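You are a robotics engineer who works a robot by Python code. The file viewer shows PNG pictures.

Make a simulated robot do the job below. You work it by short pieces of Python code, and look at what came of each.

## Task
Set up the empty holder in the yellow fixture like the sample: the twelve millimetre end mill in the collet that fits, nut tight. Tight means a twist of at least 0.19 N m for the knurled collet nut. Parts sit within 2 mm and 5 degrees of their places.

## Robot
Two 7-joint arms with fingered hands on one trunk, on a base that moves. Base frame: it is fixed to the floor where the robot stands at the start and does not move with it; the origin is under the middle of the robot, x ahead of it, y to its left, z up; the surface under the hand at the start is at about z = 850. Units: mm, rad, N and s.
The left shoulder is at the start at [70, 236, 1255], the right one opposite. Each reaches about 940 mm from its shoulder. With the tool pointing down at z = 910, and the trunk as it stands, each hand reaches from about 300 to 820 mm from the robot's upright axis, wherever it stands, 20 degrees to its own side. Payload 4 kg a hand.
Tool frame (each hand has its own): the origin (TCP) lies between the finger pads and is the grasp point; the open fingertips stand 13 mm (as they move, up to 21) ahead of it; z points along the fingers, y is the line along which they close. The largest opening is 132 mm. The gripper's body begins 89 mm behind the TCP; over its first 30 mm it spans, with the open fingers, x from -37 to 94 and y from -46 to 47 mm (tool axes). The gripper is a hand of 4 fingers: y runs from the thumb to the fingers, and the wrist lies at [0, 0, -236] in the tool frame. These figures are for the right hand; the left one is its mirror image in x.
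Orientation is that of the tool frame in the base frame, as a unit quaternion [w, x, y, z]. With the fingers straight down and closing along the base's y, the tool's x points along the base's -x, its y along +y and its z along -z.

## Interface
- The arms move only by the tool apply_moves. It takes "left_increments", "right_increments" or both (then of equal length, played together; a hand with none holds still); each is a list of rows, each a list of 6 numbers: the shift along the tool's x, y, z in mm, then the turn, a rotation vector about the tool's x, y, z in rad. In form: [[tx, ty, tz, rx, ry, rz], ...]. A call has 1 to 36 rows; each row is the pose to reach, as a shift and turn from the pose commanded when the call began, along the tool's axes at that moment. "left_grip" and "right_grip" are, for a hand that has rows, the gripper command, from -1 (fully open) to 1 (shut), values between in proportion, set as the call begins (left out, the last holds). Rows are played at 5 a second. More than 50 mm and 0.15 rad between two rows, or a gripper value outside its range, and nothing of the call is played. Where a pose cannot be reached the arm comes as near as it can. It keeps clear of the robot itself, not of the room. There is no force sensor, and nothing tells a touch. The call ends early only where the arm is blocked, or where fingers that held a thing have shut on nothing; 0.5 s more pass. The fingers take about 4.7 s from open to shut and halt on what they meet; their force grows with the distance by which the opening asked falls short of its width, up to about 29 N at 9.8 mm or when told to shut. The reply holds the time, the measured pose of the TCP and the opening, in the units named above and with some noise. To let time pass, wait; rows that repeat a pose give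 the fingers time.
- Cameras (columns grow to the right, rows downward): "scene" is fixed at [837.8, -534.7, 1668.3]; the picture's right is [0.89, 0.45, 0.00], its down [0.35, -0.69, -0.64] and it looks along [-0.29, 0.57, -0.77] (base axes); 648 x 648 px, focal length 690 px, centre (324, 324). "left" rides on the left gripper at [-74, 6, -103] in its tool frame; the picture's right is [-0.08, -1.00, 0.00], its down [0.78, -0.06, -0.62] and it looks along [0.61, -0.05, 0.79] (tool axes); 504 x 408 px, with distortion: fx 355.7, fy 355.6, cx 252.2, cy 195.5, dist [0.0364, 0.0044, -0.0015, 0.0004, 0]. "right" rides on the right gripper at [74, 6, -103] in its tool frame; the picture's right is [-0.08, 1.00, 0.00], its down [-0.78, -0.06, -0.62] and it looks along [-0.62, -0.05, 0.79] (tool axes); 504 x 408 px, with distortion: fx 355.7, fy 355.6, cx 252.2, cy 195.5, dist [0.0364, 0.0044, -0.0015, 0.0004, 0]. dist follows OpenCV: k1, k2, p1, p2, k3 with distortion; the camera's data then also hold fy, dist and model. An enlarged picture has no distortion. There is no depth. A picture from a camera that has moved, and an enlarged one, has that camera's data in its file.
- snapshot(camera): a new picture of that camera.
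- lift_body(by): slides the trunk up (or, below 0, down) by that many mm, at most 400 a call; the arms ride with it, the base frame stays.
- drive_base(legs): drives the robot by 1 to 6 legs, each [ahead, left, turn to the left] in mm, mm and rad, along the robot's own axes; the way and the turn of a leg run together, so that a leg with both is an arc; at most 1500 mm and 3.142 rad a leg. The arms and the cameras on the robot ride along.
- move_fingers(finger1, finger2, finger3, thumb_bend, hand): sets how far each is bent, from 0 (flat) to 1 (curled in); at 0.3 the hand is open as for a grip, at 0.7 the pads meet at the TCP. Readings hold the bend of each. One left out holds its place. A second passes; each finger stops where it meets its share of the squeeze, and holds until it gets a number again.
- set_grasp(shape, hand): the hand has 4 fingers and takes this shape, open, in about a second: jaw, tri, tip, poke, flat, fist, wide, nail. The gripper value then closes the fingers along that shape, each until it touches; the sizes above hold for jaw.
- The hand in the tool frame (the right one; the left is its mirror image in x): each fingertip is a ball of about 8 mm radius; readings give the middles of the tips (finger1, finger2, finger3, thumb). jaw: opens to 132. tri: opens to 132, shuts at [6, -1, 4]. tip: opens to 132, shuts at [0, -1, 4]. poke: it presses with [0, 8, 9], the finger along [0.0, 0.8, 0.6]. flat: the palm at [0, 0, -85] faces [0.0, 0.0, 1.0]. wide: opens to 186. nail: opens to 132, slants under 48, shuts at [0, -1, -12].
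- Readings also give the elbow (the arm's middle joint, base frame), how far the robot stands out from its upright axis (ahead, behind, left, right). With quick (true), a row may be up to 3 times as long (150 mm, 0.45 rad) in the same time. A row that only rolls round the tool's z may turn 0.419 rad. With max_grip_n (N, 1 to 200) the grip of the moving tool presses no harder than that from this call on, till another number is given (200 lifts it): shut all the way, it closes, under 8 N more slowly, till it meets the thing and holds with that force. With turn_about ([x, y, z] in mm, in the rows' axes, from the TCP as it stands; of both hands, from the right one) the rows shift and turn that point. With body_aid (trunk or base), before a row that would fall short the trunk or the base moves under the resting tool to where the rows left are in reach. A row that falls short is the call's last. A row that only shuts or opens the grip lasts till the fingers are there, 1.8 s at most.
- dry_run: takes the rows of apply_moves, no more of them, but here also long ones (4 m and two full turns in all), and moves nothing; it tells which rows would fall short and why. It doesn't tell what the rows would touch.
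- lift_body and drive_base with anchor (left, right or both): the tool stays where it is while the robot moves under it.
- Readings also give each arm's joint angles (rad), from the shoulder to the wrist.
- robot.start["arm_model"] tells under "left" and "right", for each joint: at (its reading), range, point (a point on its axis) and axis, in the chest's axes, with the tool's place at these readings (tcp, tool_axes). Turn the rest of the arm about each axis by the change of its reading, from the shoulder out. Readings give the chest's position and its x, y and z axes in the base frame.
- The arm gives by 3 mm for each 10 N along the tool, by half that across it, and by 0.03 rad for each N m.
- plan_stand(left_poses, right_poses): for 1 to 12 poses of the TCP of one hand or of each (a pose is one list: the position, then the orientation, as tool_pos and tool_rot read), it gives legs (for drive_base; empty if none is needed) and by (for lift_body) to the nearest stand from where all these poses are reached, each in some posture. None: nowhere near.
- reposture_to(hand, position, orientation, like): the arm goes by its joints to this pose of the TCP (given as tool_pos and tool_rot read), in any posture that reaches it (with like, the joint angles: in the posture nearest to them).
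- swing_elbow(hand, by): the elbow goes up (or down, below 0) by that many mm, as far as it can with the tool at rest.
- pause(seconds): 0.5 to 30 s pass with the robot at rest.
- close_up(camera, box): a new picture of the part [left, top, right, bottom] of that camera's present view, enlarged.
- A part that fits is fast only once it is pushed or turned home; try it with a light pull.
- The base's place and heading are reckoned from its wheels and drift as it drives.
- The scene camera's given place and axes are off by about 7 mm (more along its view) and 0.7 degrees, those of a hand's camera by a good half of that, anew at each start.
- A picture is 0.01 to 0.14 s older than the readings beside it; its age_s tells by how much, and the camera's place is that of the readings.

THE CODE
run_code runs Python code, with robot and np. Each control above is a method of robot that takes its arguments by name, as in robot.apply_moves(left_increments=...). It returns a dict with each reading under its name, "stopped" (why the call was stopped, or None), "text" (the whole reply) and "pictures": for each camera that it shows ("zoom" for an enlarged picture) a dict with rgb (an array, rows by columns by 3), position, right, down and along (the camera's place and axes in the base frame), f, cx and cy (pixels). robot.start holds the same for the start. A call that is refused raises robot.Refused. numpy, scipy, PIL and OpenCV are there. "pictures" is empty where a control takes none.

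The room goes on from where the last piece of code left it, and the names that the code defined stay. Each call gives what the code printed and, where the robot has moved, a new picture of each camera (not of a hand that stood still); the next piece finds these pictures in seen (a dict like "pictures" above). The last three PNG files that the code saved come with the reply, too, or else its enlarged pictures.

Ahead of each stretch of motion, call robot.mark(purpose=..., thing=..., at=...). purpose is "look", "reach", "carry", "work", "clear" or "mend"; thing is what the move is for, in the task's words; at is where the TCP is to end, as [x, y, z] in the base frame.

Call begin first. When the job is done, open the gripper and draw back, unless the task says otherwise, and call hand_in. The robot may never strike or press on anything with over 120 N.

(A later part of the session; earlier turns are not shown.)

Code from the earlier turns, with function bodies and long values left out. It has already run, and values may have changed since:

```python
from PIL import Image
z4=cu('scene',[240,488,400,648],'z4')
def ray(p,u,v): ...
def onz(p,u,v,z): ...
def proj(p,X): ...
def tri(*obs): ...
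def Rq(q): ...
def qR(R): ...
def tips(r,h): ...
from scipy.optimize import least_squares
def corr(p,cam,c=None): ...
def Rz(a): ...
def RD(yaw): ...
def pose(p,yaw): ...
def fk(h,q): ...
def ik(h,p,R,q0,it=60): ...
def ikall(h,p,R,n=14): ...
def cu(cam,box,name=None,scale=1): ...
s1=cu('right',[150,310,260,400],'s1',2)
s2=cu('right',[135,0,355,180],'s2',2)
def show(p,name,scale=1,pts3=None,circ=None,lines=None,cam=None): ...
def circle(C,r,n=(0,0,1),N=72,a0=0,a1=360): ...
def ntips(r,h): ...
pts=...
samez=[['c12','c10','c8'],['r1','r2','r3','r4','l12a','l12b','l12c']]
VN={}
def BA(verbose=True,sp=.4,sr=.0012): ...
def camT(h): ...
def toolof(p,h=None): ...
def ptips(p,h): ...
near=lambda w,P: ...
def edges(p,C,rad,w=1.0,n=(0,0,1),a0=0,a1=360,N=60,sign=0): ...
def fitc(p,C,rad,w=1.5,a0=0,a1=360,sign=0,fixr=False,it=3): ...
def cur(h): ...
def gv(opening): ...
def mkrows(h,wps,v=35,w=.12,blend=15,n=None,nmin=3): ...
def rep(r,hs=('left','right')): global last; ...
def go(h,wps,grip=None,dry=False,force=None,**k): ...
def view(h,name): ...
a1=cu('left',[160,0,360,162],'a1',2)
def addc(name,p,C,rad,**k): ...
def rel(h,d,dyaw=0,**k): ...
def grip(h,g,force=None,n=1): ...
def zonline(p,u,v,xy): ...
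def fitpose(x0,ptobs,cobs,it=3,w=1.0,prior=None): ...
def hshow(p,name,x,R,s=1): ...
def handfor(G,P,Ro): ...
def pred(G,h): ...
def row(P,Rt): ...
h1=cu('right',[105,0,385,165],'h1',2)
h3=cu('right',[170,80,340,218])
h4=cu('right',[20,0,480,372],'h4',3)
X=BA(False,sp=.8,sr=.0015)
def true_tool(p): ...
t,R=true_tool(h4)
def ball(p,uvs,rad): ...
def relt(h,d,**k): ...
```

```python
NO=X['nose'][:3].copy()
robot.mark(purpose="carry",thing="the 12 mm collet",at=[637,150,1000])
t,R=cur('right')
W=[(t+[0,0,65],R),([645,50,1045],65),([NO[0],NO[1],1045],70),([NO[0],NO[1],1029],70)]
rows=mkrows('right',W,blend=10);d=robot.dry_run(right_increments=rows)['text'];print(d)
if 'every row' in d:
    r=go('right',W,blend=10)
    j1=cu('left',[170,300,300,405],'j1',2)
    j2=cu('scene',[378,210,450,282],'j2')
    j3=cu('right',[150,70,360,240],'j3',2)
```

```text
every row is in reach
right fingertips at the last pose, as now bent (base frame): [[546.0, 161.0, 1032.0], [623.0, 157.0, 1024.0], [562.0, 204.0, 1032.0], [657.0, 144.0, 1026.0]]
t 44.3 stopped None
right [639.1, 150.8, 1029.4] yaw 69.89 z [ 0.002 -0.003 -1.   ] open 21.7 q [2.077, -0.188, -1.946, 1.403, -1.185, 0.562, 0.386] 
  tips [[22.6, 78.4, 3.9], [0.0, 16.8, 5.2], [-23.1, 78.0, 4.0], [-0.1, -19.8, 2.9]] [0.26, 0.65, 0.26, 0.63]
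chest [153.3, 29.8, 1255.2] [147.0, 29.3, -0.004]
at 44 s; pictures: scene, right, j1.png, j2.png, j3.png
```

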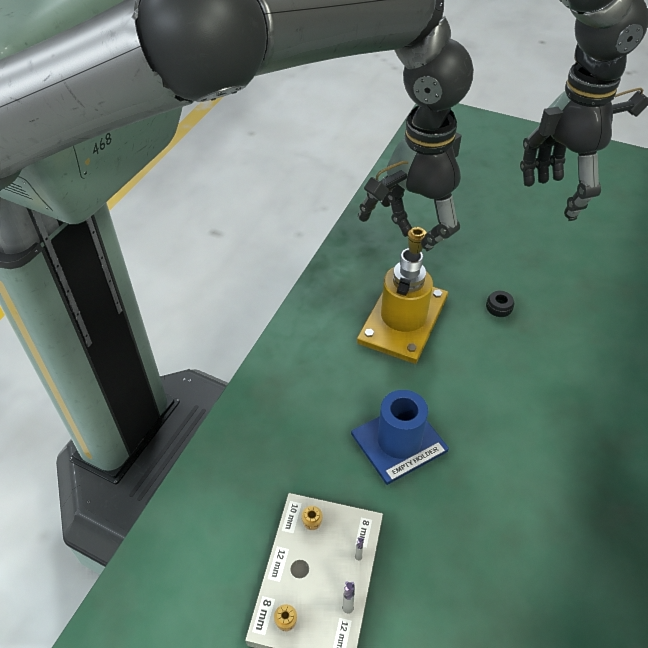

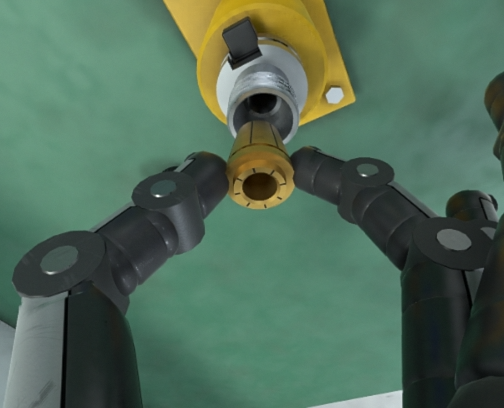

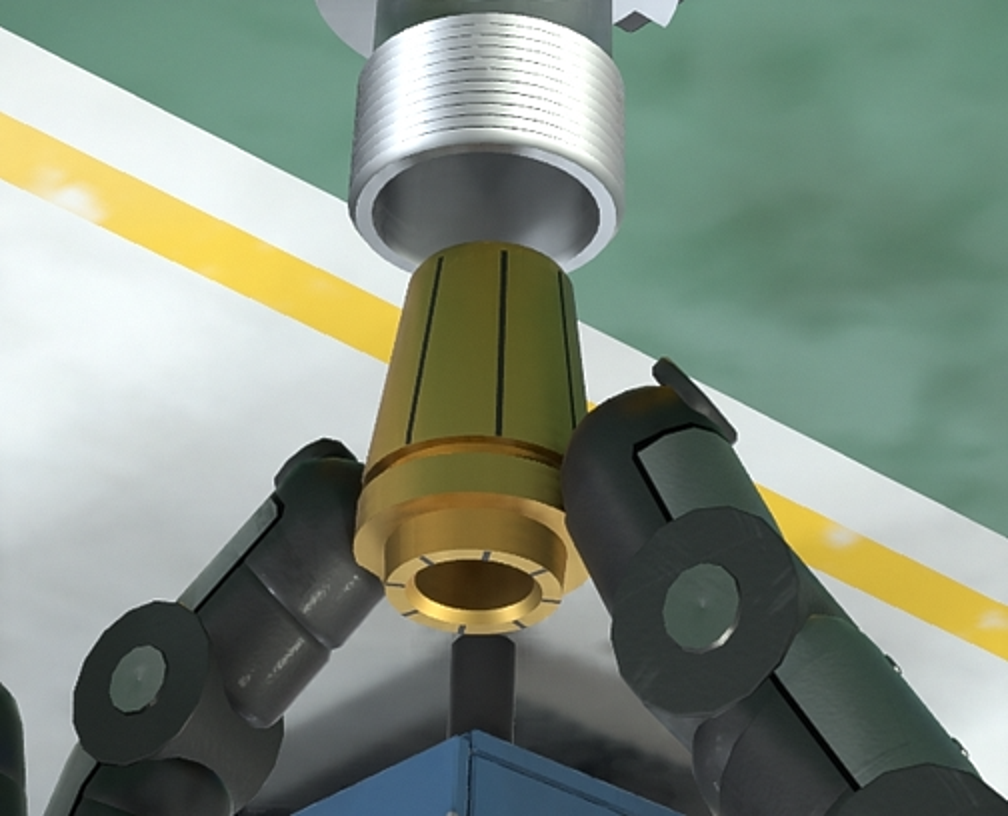

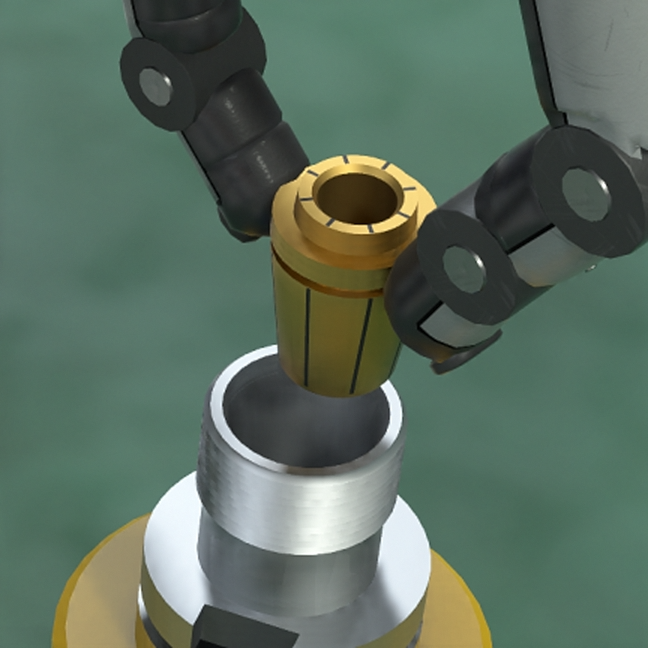

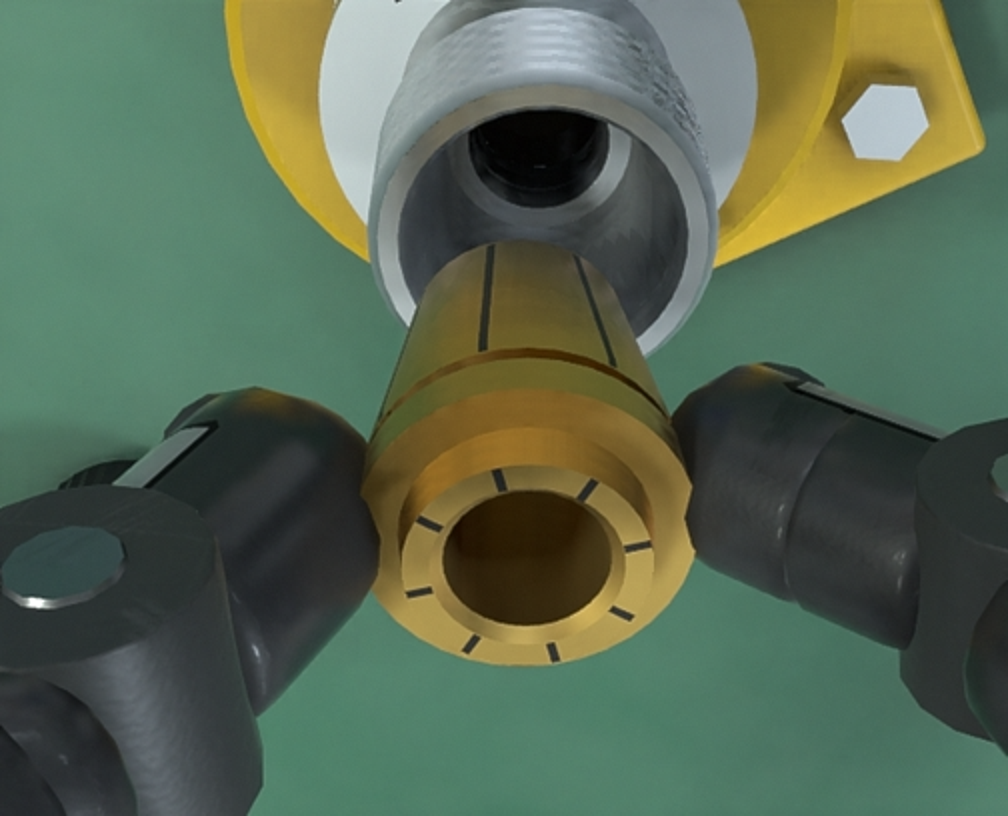

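```python
def reg(p,C,rad,a0=0,a1=360,w=1.3,sign=0):
    C2,r2,uv,st=fitc(p,C,rad,w=w,a0=a0,a1=a1,sign=sign,fixr=True)
    print('reg',p['cam'],(C2-C).round(2),st);p['position']=p['position']-(C2-C)
reg(j1,NO,13.16,-80,160,sign=1);reg(j2,NO,13.16,150,380,sign=1);reg(j3,NO,13.16,130,370,w=2,sign=1)
top,e_=tri((corr(j1,'left'),473/2,592/2),(corr(j2,'scene'),357.5,195),(corr(j3,'right'),527.5/2,566/2));print(top,e_)
x,Rr=fitpose([*top,0,0,0],[(j1,[0,0,0],473/2,592/2),(j2,[0,0,0],357.5,195),(j3,[0,0,0],527.5/2,566/2)],[(j1,-34,9.4,-20,105),(j2,-34,9.4,-140,-30),(j3,-34,9.4,190,310)],w=1.2,prior=[50,50,50,1,1,1])
print(x[:3]-NO,x[:3]-34*Rr[:,2]-NO)
show(j1,'j1',2,None,[(x[:3]+z*Rr[:,2],r_,Rr[:,2]) for z,r_ in[(0,9.2),(-34,9.4),(-9.5,13)]]+[(NO,13.16)])
```

```text
reg left [-1.5  -0.39  0.  ] (59, 0.035)
reg scene [ 0.   -0.04  0.  ] (60, 0.036)
reg right [ 0.23 -1.12  0.  ] (52, 0.086)
[ 639.5  152.4 1034.1] [0.0, 0.1, 0.1]
top [ 639.38  152.23 1034.72] axis [-0.018 -0.003  1.   ] yaw 0.00 med res 0.19 [ 0.1  0.7 -0.1 -0.5 -0.   0.2]
[ 2.848  2.078 45.064] [ 3.461  2.184 11.069]
at 44 s; pictures: j1.png
```

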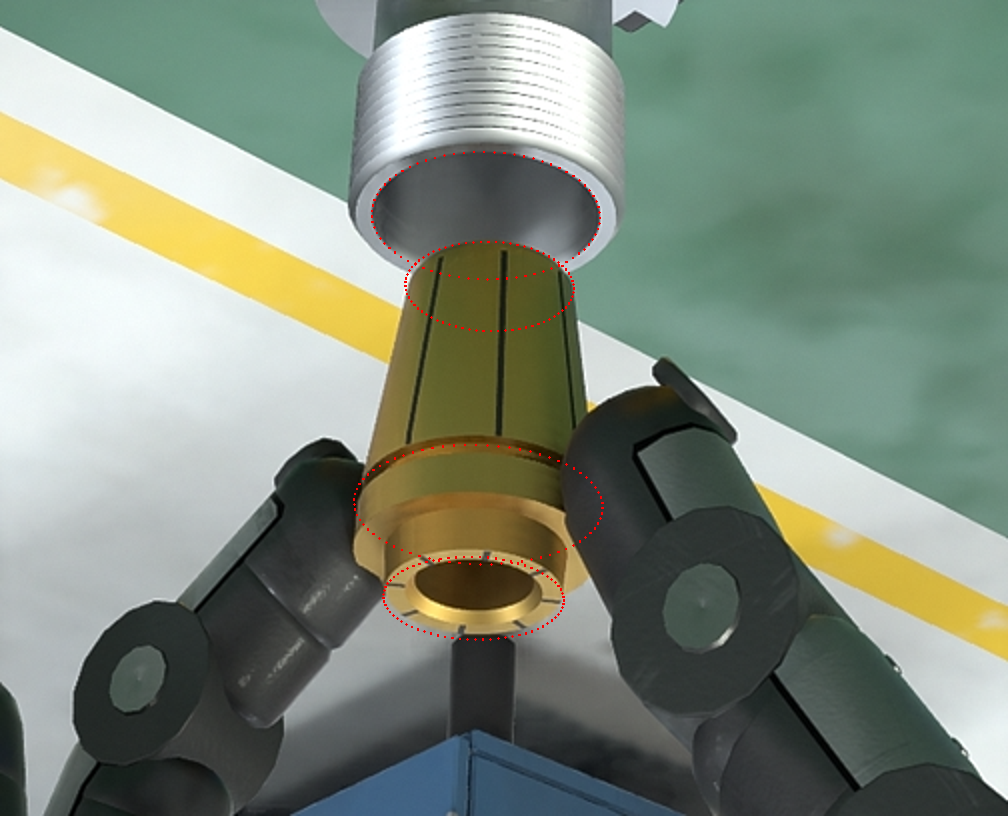

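```python
t,R=cur('right')
r=go('right',[(t+[-3.1,-2.2,-8],R),(t+[-3.1,-2.2,-28],R)],v=8,blend=2)
j1=cu('left',[170,290,300,395],'j1',1)
j2=cu('scene',[378,220,450,292],'j2')
```

```text
t 45.8 stopped None
right [635.6, 147.1, 1002.1] yaw 69.89 z [ 0.002 -0.006 -1.   ] open 21.6 q [2.026, -0.182, -1.96, 1.433, -1.161, 0.501, 0.41] 
  tips [[22.6, 78.4, 3.9], [0.0, 16.8, 5.2], [-23.1, 78.0, 4.0], [-0.1, -19.8, 2.9]] [0.26, 0.65, 0.26, 0.63]
chest [153.1, 30.1, 1255.2] [147.0, 29.3, -0.004]
at 46 s; pictures: scene, right, j1.png, j2.png
```

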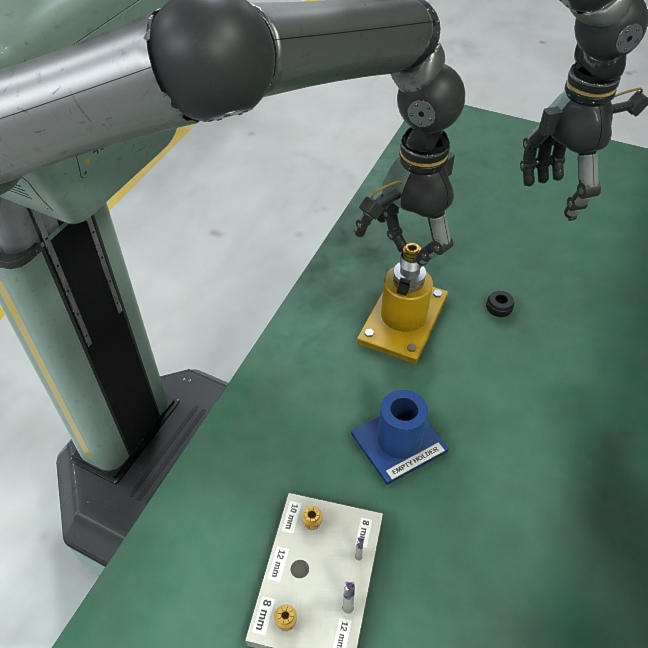

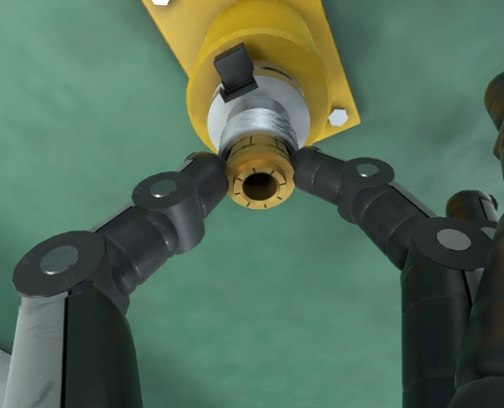

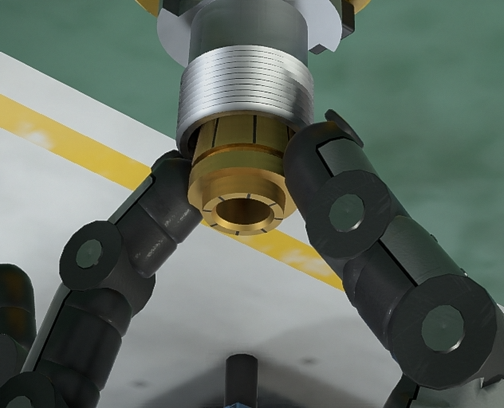

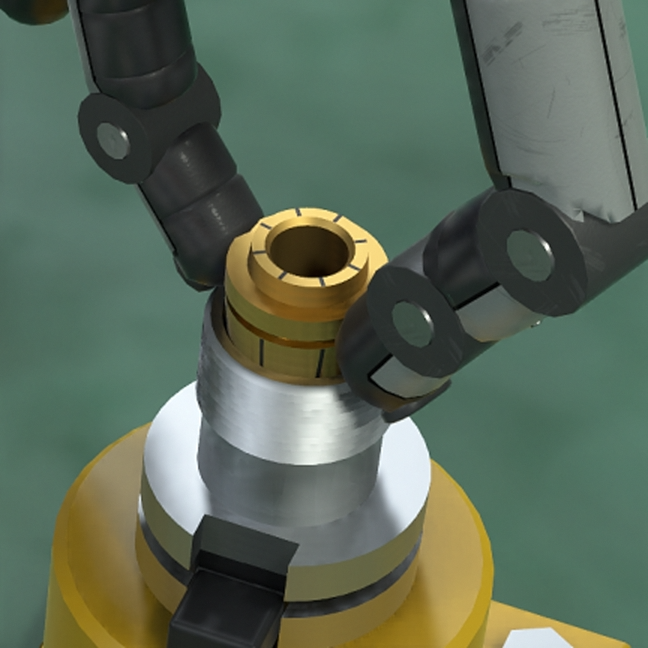

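```python
robot.mark(purpose="clear",thing="the 12 mm collet",at=[637,150,1035])
r=grip('right',gv(34))
M=X['m12'].copy()
if r['right_opening']>30:
    robot.mark(purpose="reach",thing="the twelve millimetre end mill",at=[749,-292,911])
    t,R=cur('right')
    W=[(t+[0,0,35],R),([M[0],M[1],995],72),([M[0],M[1],958],72)]
    r=go('right',W,blend=10)
k1=cu('left',[180,290,290,380],'k1',2)
k2=cu('scene',[382,228,442,288],'k2')
view('right','R4')
k3=cu('right',[120,20,400,245],'k3',3);k3['view']='R4'
```

```text
t 47.3 stopped None
right [635.7, 147.1, 1002.5] yaw 69.89 z [ 0.002 -0.006 -1.   ] open 35.6 q [2.028, -0.182, -1.96, 1.433, -1.161, 0.501, 0.408] 
  tips [[22.7, 100.9, -11.1], [-0.2, 24.4, 5.6], [-23.8, 101.3, -11.2], [-0.6, -27.2, 3.0]] [0.02, 0.6, 0.02, 0.59]
chest [153.1, 30.1, 1255.2] [147.0, 29.3, -0.004]
t 51.9 stopped None
right [746.7, -291.7, 955.9] yaw 71.86 z [-0.007  0.007 -1.   ] open 35.6 q [1.981, 0.668, -2.239, 1.459, -1.199, 0.367, -0.504] 
  tips [[23.2, 102.6, -12.1], [-0.2, 24.4, 5.6], [-22.5, 102.1, -11.2], [-0.6, -27.2, 3.0]] [0.01, 0.6, 0.0, 0.59]
chest [153.5, 28.9, 1253.9] [147.0, 29.3, -0.004]
R4 [ 747.618 -292.943  955.434] yaw 71.87 [-0.008  0.005 -1.   ]
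at 52 s; pictures: scene, right, k1.png, k2.png, k3.png
```

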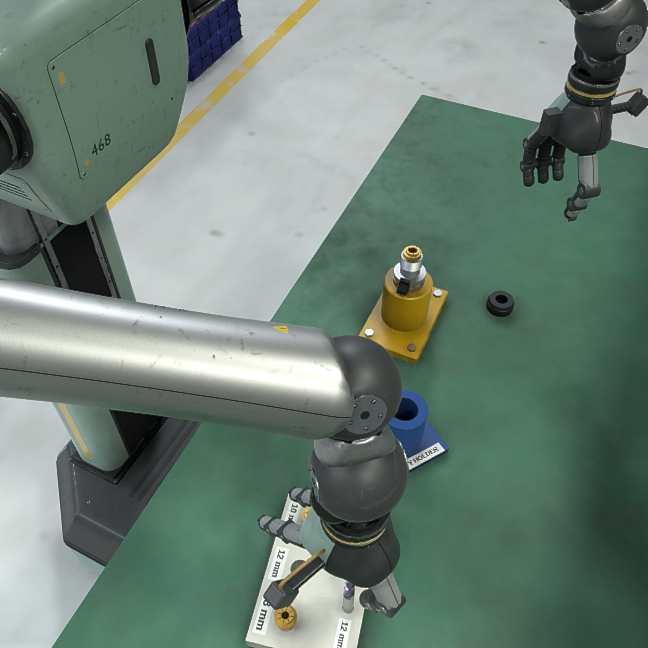

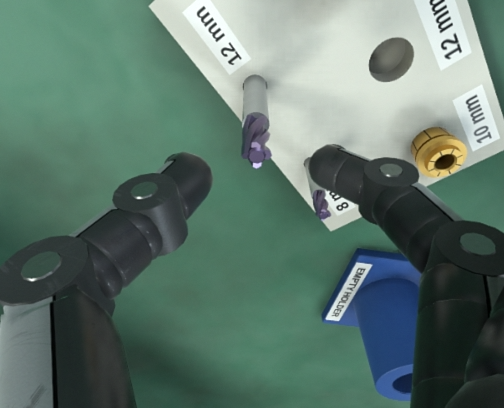

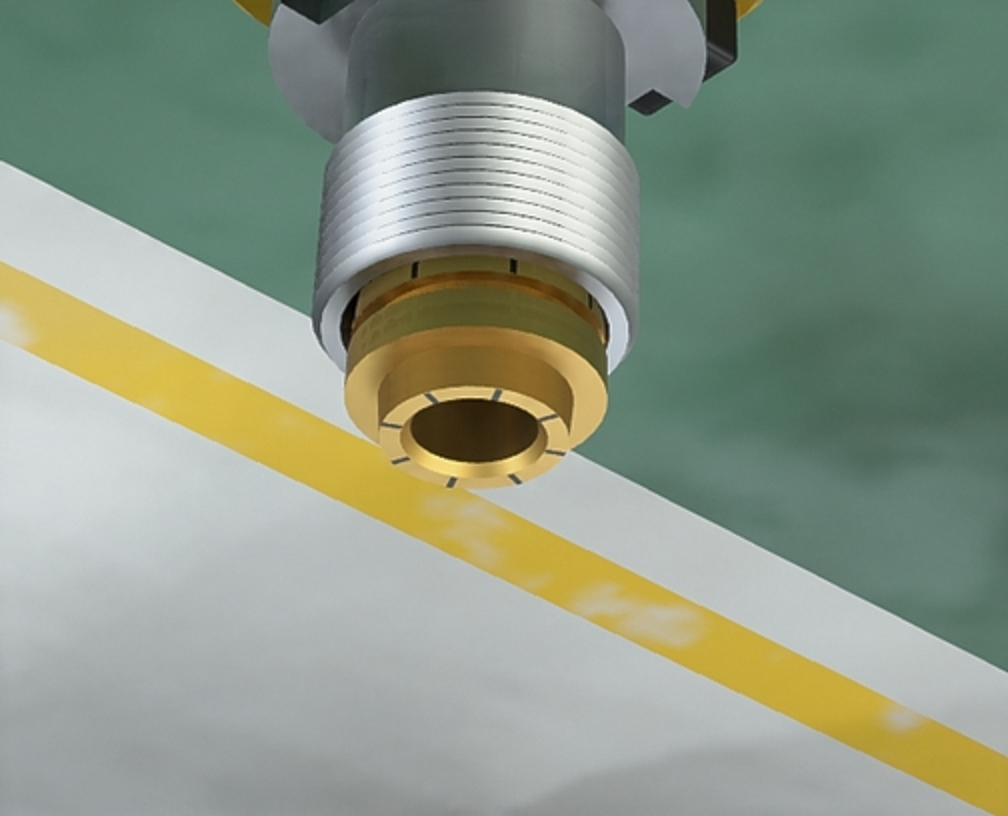

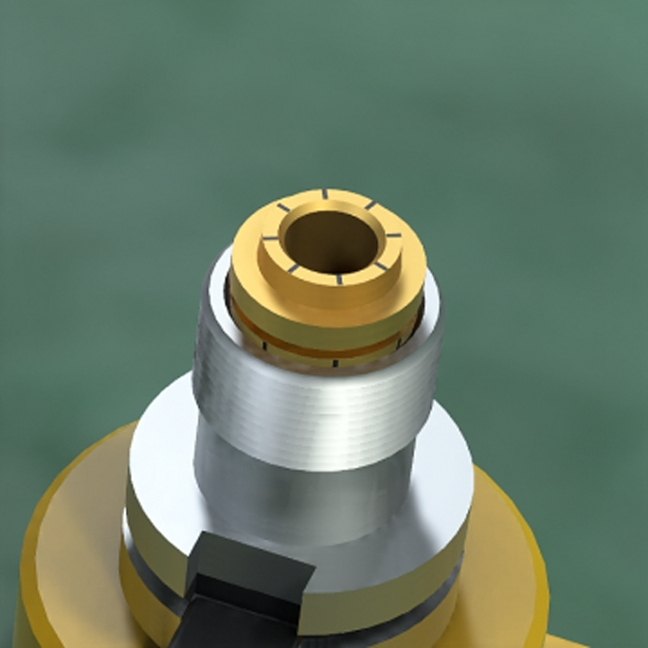

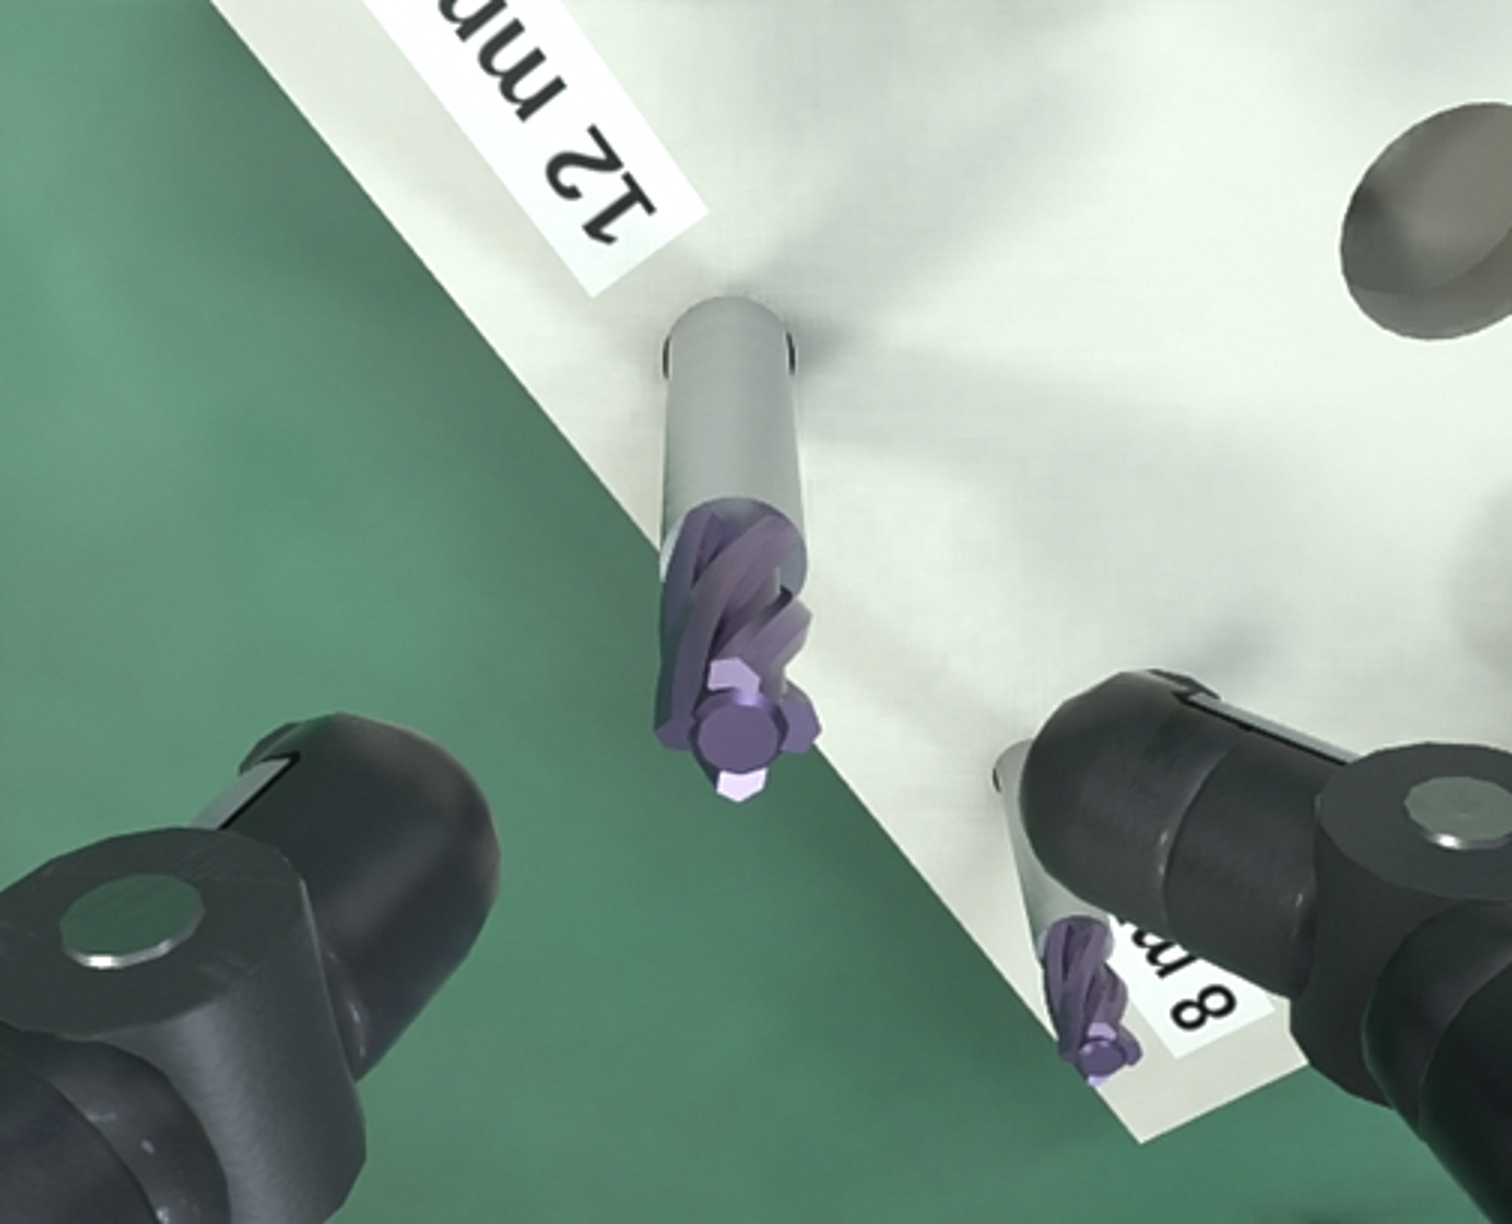

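```python
for k,(u,v) in dict(m12=(738,737),m8=(1101,1057),r2=(1141,1144)).items(): pts[k].append((k3,u/3,v/3))
pts['lm1']=[(k3,709/3,211/3),(z4,403,527),(s2,394.5/2,607/2)];pts['lm2']=[(k3,592/3,298/3),(z4,453,537),(s2,412/2,649/2),(h1,247/2,371/2)]
pts['mh']=[(k3,730/3,356/3),(z4,437,486),(h1,306.5/2,370/2),(s2,453.5/2,616/2)]
samez[1]+=['lm1','lm2','mh']
X=BA(False,sp=.8,sr=.0015)
t,R=true_tool(k3);print(t,X['m12'],X['mh'],'in tool',(X['m12']-t)@R,(X['mh']-t)@R)
print('flute start',zonline(k3,734/3,565/3,X['m12']))
NO=X['nose'][:3].copy()
Cc,rc,uv,st=fitc(k2,NO+[0,0,12],7.2,w=1.0);print(Cc-NO,rc,st,zonline(k2,331.5,236.5,NO)[0]-NO[2],zonline(k2,331.5,236.5,NO)[1])
reg(k1,NO+[0,0,-16.2],16.1,-30,110,w=1.5)
print(tri((corr(k2,'scene'),331.5,236.5),(corr(k1,'left'),474/2,439/2)),NO)
# sample
q=corr(s1,'right')
SC,rr,uv,st=fitc(s1,onz(q,506/2,224/2,953.97),23.04,w=1.5,a0=110,a1=235,fixr=True);print(SC,st)
for n,(u,v) in dict(nuttop=(472,508),tip=(444,736),flute=(468,546)).items(): print(n,np.array(zonline(s1,u/2,v/2,SC))-[985.84,0])
show(s1,'s1',2,None,[([SC[0],SC[1],985.84+z],r_) for z,r_ in [(-31.87,23.04),(-16.2,16.1),(-7,21.3),(12,18),(12,9.94),(20,6),(47,3)]])
print('stop',np.array(zonline(j3,539/2,130/2,NO))-[NO[2],0],np.array(zonline(j3,539/2,145/2,NO))-[NO[2],0])
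Image.fromarray((np.clip(a1['rgb'][235:315,195:300]/255.,0,1)**.4*255).astype(np.uint8)).resize((840,640),Image.BICUBIC).save('a1b.png')
```

```text
scene [ 3.5  0.7 -4.7] [0.63 0.18 0.48] sd [1.4 1.5 1. ] [0.1  0.09 0.06]
right [-1.8  0.7  1. ] [-0.06 -0.35 -0.11] sd [0.4 0.3 0.4] [0.09 0.09 0.08]
left [  1.7  -4.3 -10.1] [-0.03 -0.52  0.26] sd [0.3 0.3 0.4] [0.08 0.09 0.08]
hin [715.27 -58.07 985.82  13.12] [0.4 0.4 0.5 0.1] chi 0.8
hfl [715.27 -58.07 953.95  23.04] [0.4 0.4 0.5 0.1] chi 0.5
fh [636.19 149.92 937.78  16.96] [0.4 0.5 0.6 0.1] chi 0.9
nose [636.54 150.1  989.62  13.17] [0.4 0.7 0.7 0.1] chi 0.3
nut [763.07 242.02 869.45   9.94] [0.5 0.7 0.9 0.1] chi 0.3
{'prior': 25.5, 'views': 11.9, 'drift': 0.4, 'known': 3.7, 'sil': 8.0, 'geo': 0.6} drift [-1.078 -0.545 -0.002]
[ 747.763 -292.46   955.447] [ 748.589 -292.584  940.283] [ 748.555 -293.097  870.843] in tool [-0.099 -0.961 15.156] [ 0.582 -1.718 84.59 ]
flute start (np.float64(912.9987787175198), np.float64(0.05385315794036353))
[-0.08 -0.4  12.  ] 7.9886447834973975 (32, 0.149) 10.72909265138503 0.10691119809639724
reg left [0.91 0.92 0.  ] (58, 0.056)
(array([ 636.6,  149.8, 1000.5]), [0.1, 0.1]) [636.536 150.1   989.62 ]
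[1011.599 -358.857  953.97 ] (56, 0.051)
nuttop [11.778  0.093]
tip [42.868  0.014]
flute [17.19   0.168]
stop [-26.249   0.073] [-22.435   0.117]
at 52 s; pictures: s1.png, a1b.png
```

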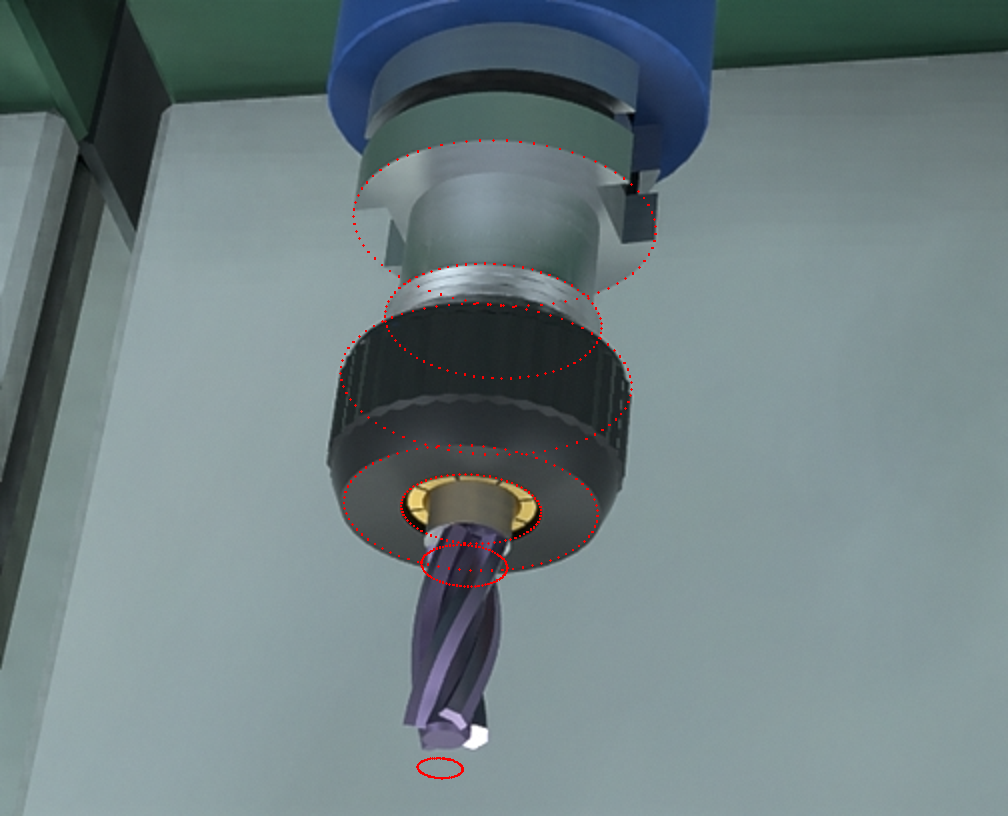

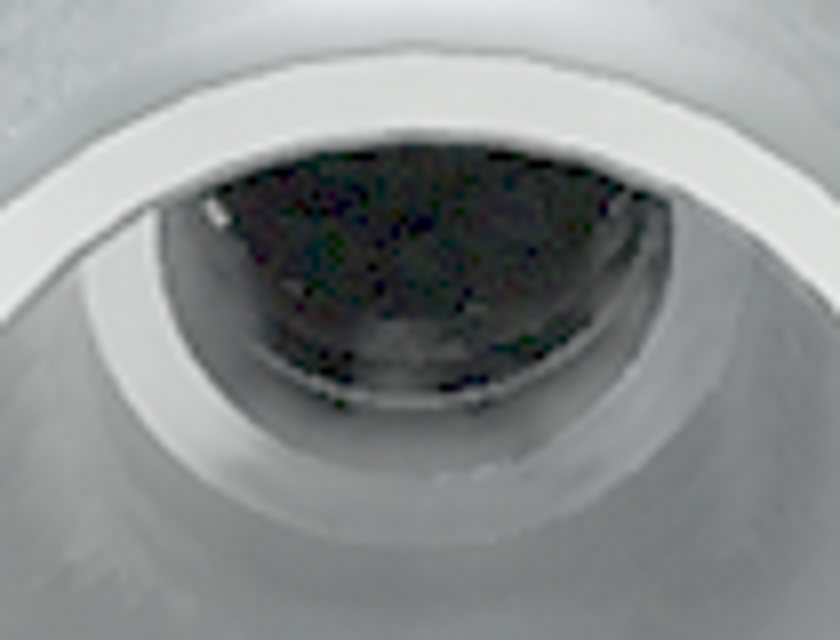

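```python
robot.mark(purpose="reach",thing="the twelve millimetre end mill",at=[749,-293,914])
r=relt('right',[0.2,-1.0,41],v=18)
l1=cu('right',[150,90,380,330],'l1',2)
t,R=toolof(l1);q=corr(l1,'right')
print(proj(q,[t+R@np.array([0,-.4,z]) for z in(-25.8,0,43.6)])*2)
```

```text
t 53.3 stopped None
right [747.2, -290.8, 914.7] yaw 71.93 z [-0.006  0.008 -1.   ] open 35.6 q [1.873, 0.679, -2.189, 1.431, -1.178, 0.295, -0.518] 
  tips [[23.2, 102.6, -12.1], [-0.2, 24.4, 5.6], [-22.5, 102.1, -11.2], [-0.6, -27.2, 3.0]] [0.01, 0.6, 0.0, 0.59]
chest [153.5, 28.7, 1253.4] [147.0, 29.3, -0.004]
[[484.184 473.259]
 [481.898 300.779]
 [479.352 108.612]]
at 53 s; pictures: scene, right, l1.png
```

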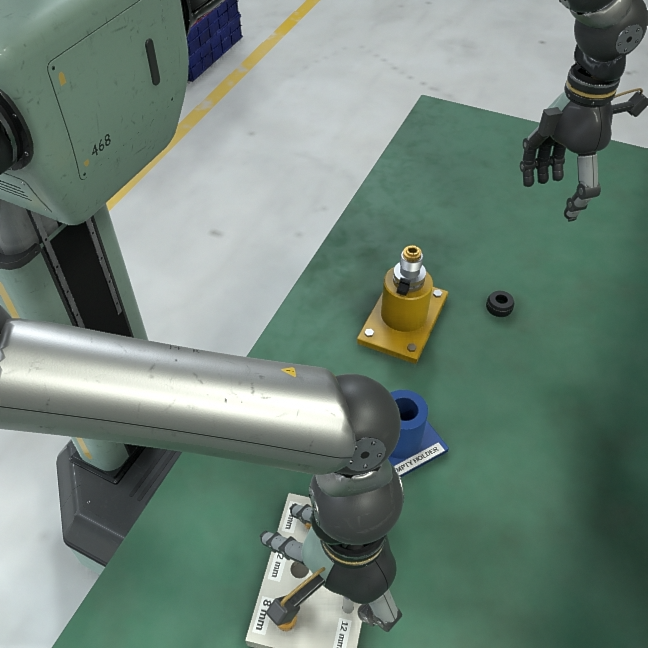

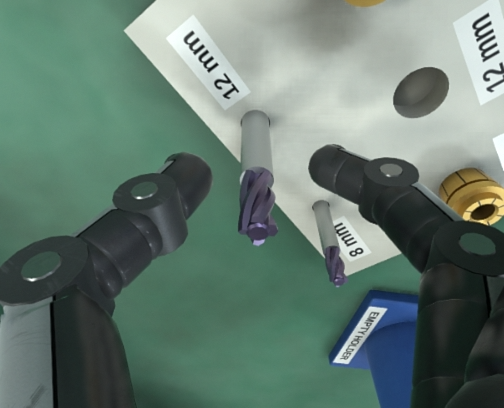

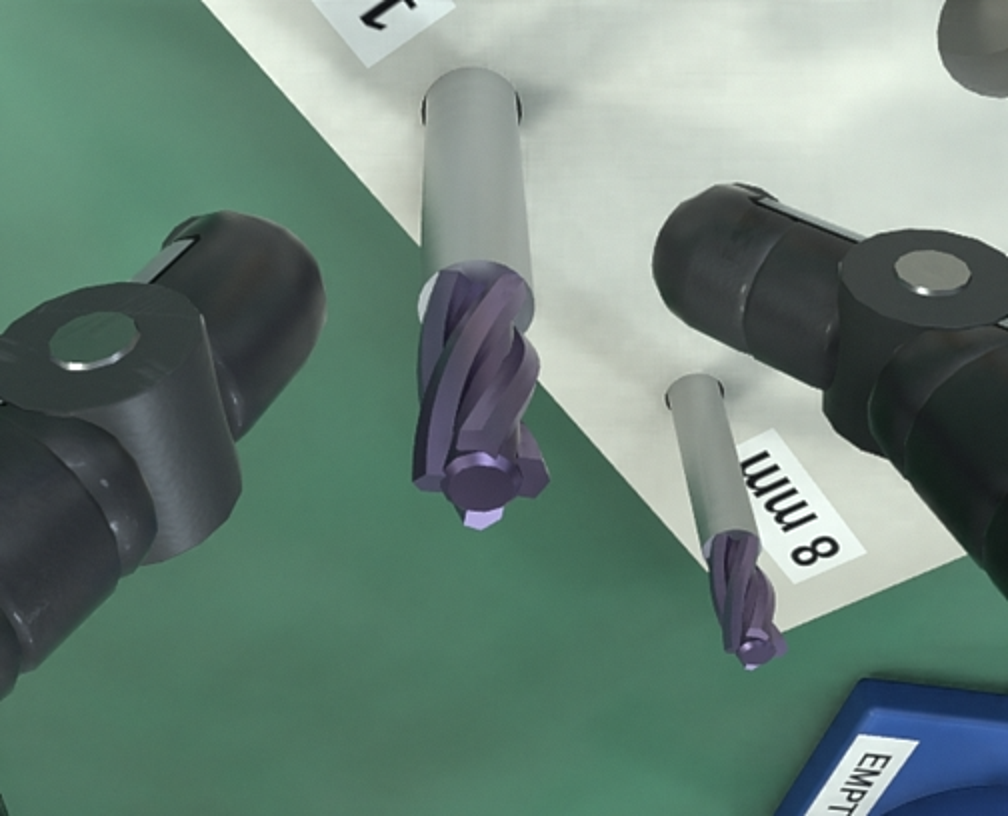

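```python
r=grip('right',1,force=12)
l2=cu('right',[150,90,380,330],'l2',2)
```

```text
t 55.4 stopped None
right [747.3, -290.5, 915.1] yaw 71.93 z [-0.006  0.008 -1.   ] open 8.2 q [1.873, 0.679, -2.189, 1.431, -1.178, 0.295, -0.518] 
  tips [[22.7, 90.7, -3.2], [-0.1, 9.6, 5.0], [-23.2, 90.9, -2.8], [0.5, -14.4, 2.9]] [0.13, 0.69, 0.13, 0.67]
chest [153.5, 29.0, 1253.5] [147.0, 29.3, -0.004]
at 55 s; pictures: scene, right, l2.png
```

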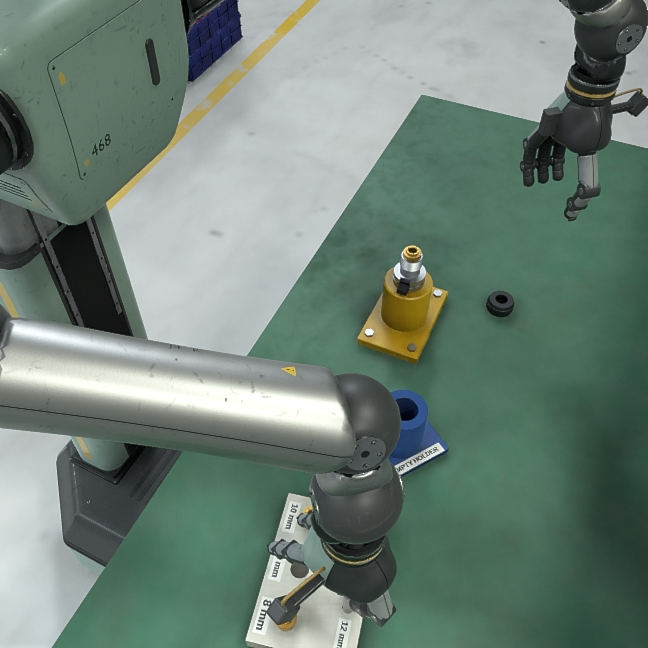

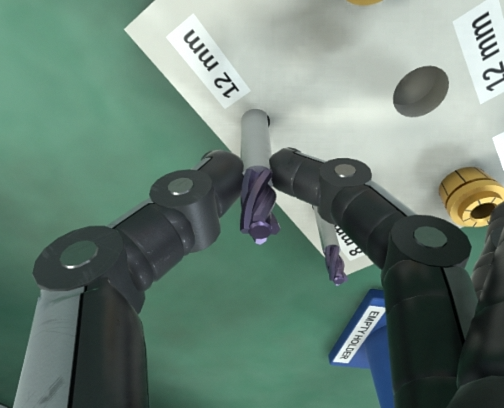

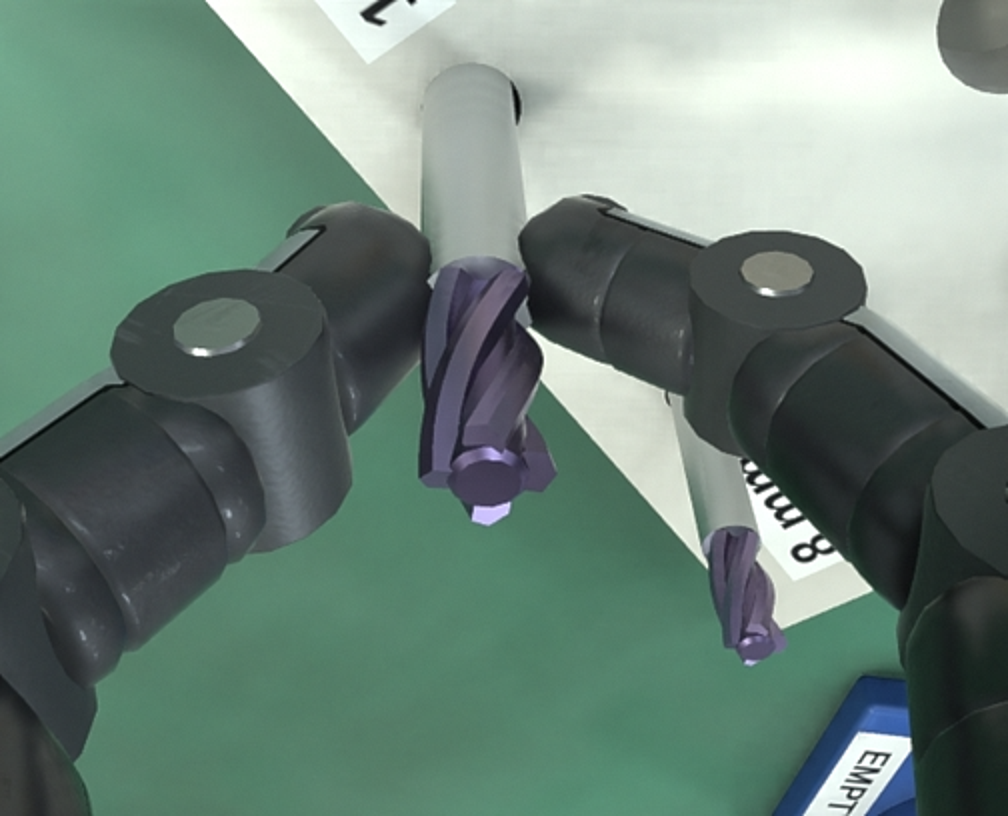

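```python
robot.mark(purpose="carry",thing="the twelve millimetre end mill",at=[637,150,1011])
r=rel('right',[0,0,30],v=12)
l3=cu('right',[150,70,380,310],'l3',2)
```

```text
t 56.8 stopped None
right [748.1, -292.6, 945.7] yaw 71.86 z [-0.007  0.007 -1.   ] open 8.2 q [1.925, 0.684, -2.175, 1.44, -1.23, 0.325, -0.529] 
  tips [[23.1, 79.1, 2.8], [-0.1, 9.6, 5.0], [-23.4, 78.6, 3.2], [0.5, -14.4, 2.9]] [0.26, 0.69, 0.26, 0.67]
chest [153.5, 28.9, 1253.5] [147.0, 29.3, -0.004]
at 57 s; pictures: scene, right, l3.png
```

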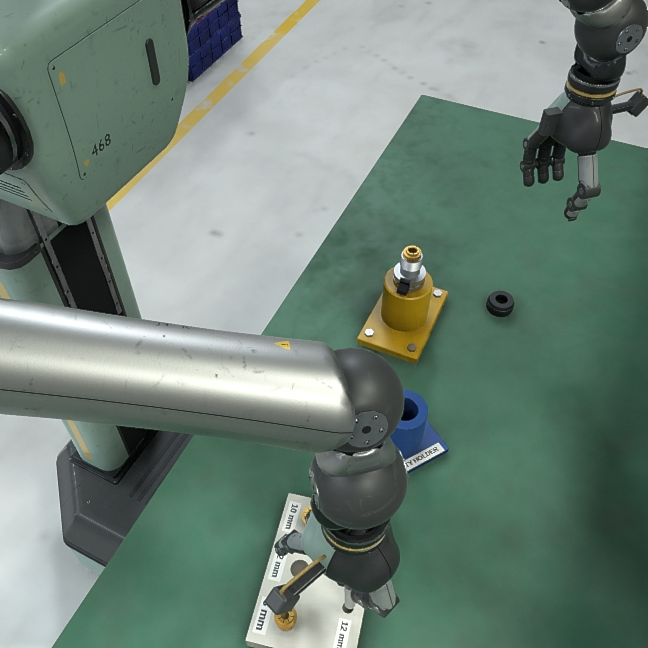

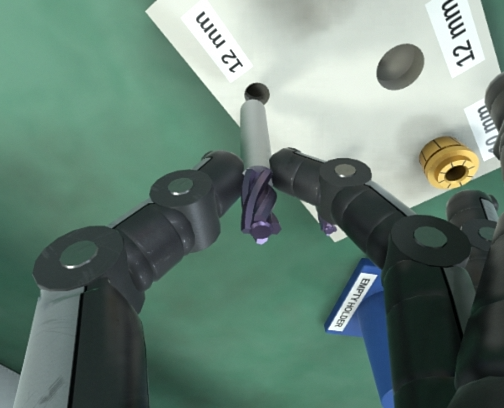

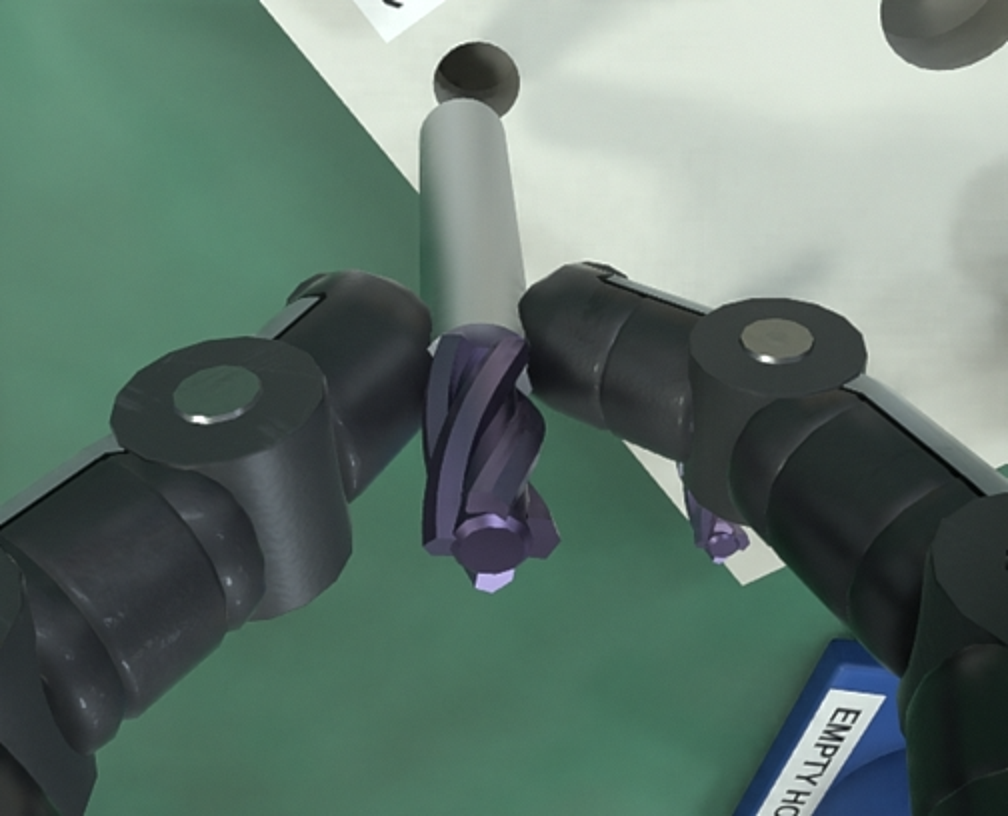

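```python
t,R=cur('right')
W=[(t+[0,0,70],R),([NO[0]-2,NO[1]-2,1080],70),([NO[0]-2,NO[1]-2,1064],70)]
r=go('right',W,blend=8,v=32)
m1=cu('left',[165,300,299,408],'m1',2)
m2=cu('scene',[378,188,458,268],'m2',2)
m3=cu('right',[150,60,380,250],'m3',2)
```

```text
t 62.0 stopped None
right [632.3, 147.3, 1063.3] yaw 70.30 z [ 0.003  0.002 -1.   ] open 8.2 q [2.15, -0.168, -1.922, 1.433, -1.194, 0.62, 0.391] 
  tips [[23.1, 79.1, 2.8], [-0.1, 9.6, 5.0], [-23.4, 78.6, 3.2], [0.5, -14.4, 2.9]] [0.26, 0.69, 0.26, 0.67]
chest [152.6, 30.2, 1253.8] [147.0, 29.3, -0.004]
at 62 s; pictures: scene, right, m1.png, m2.png, m3.png
```

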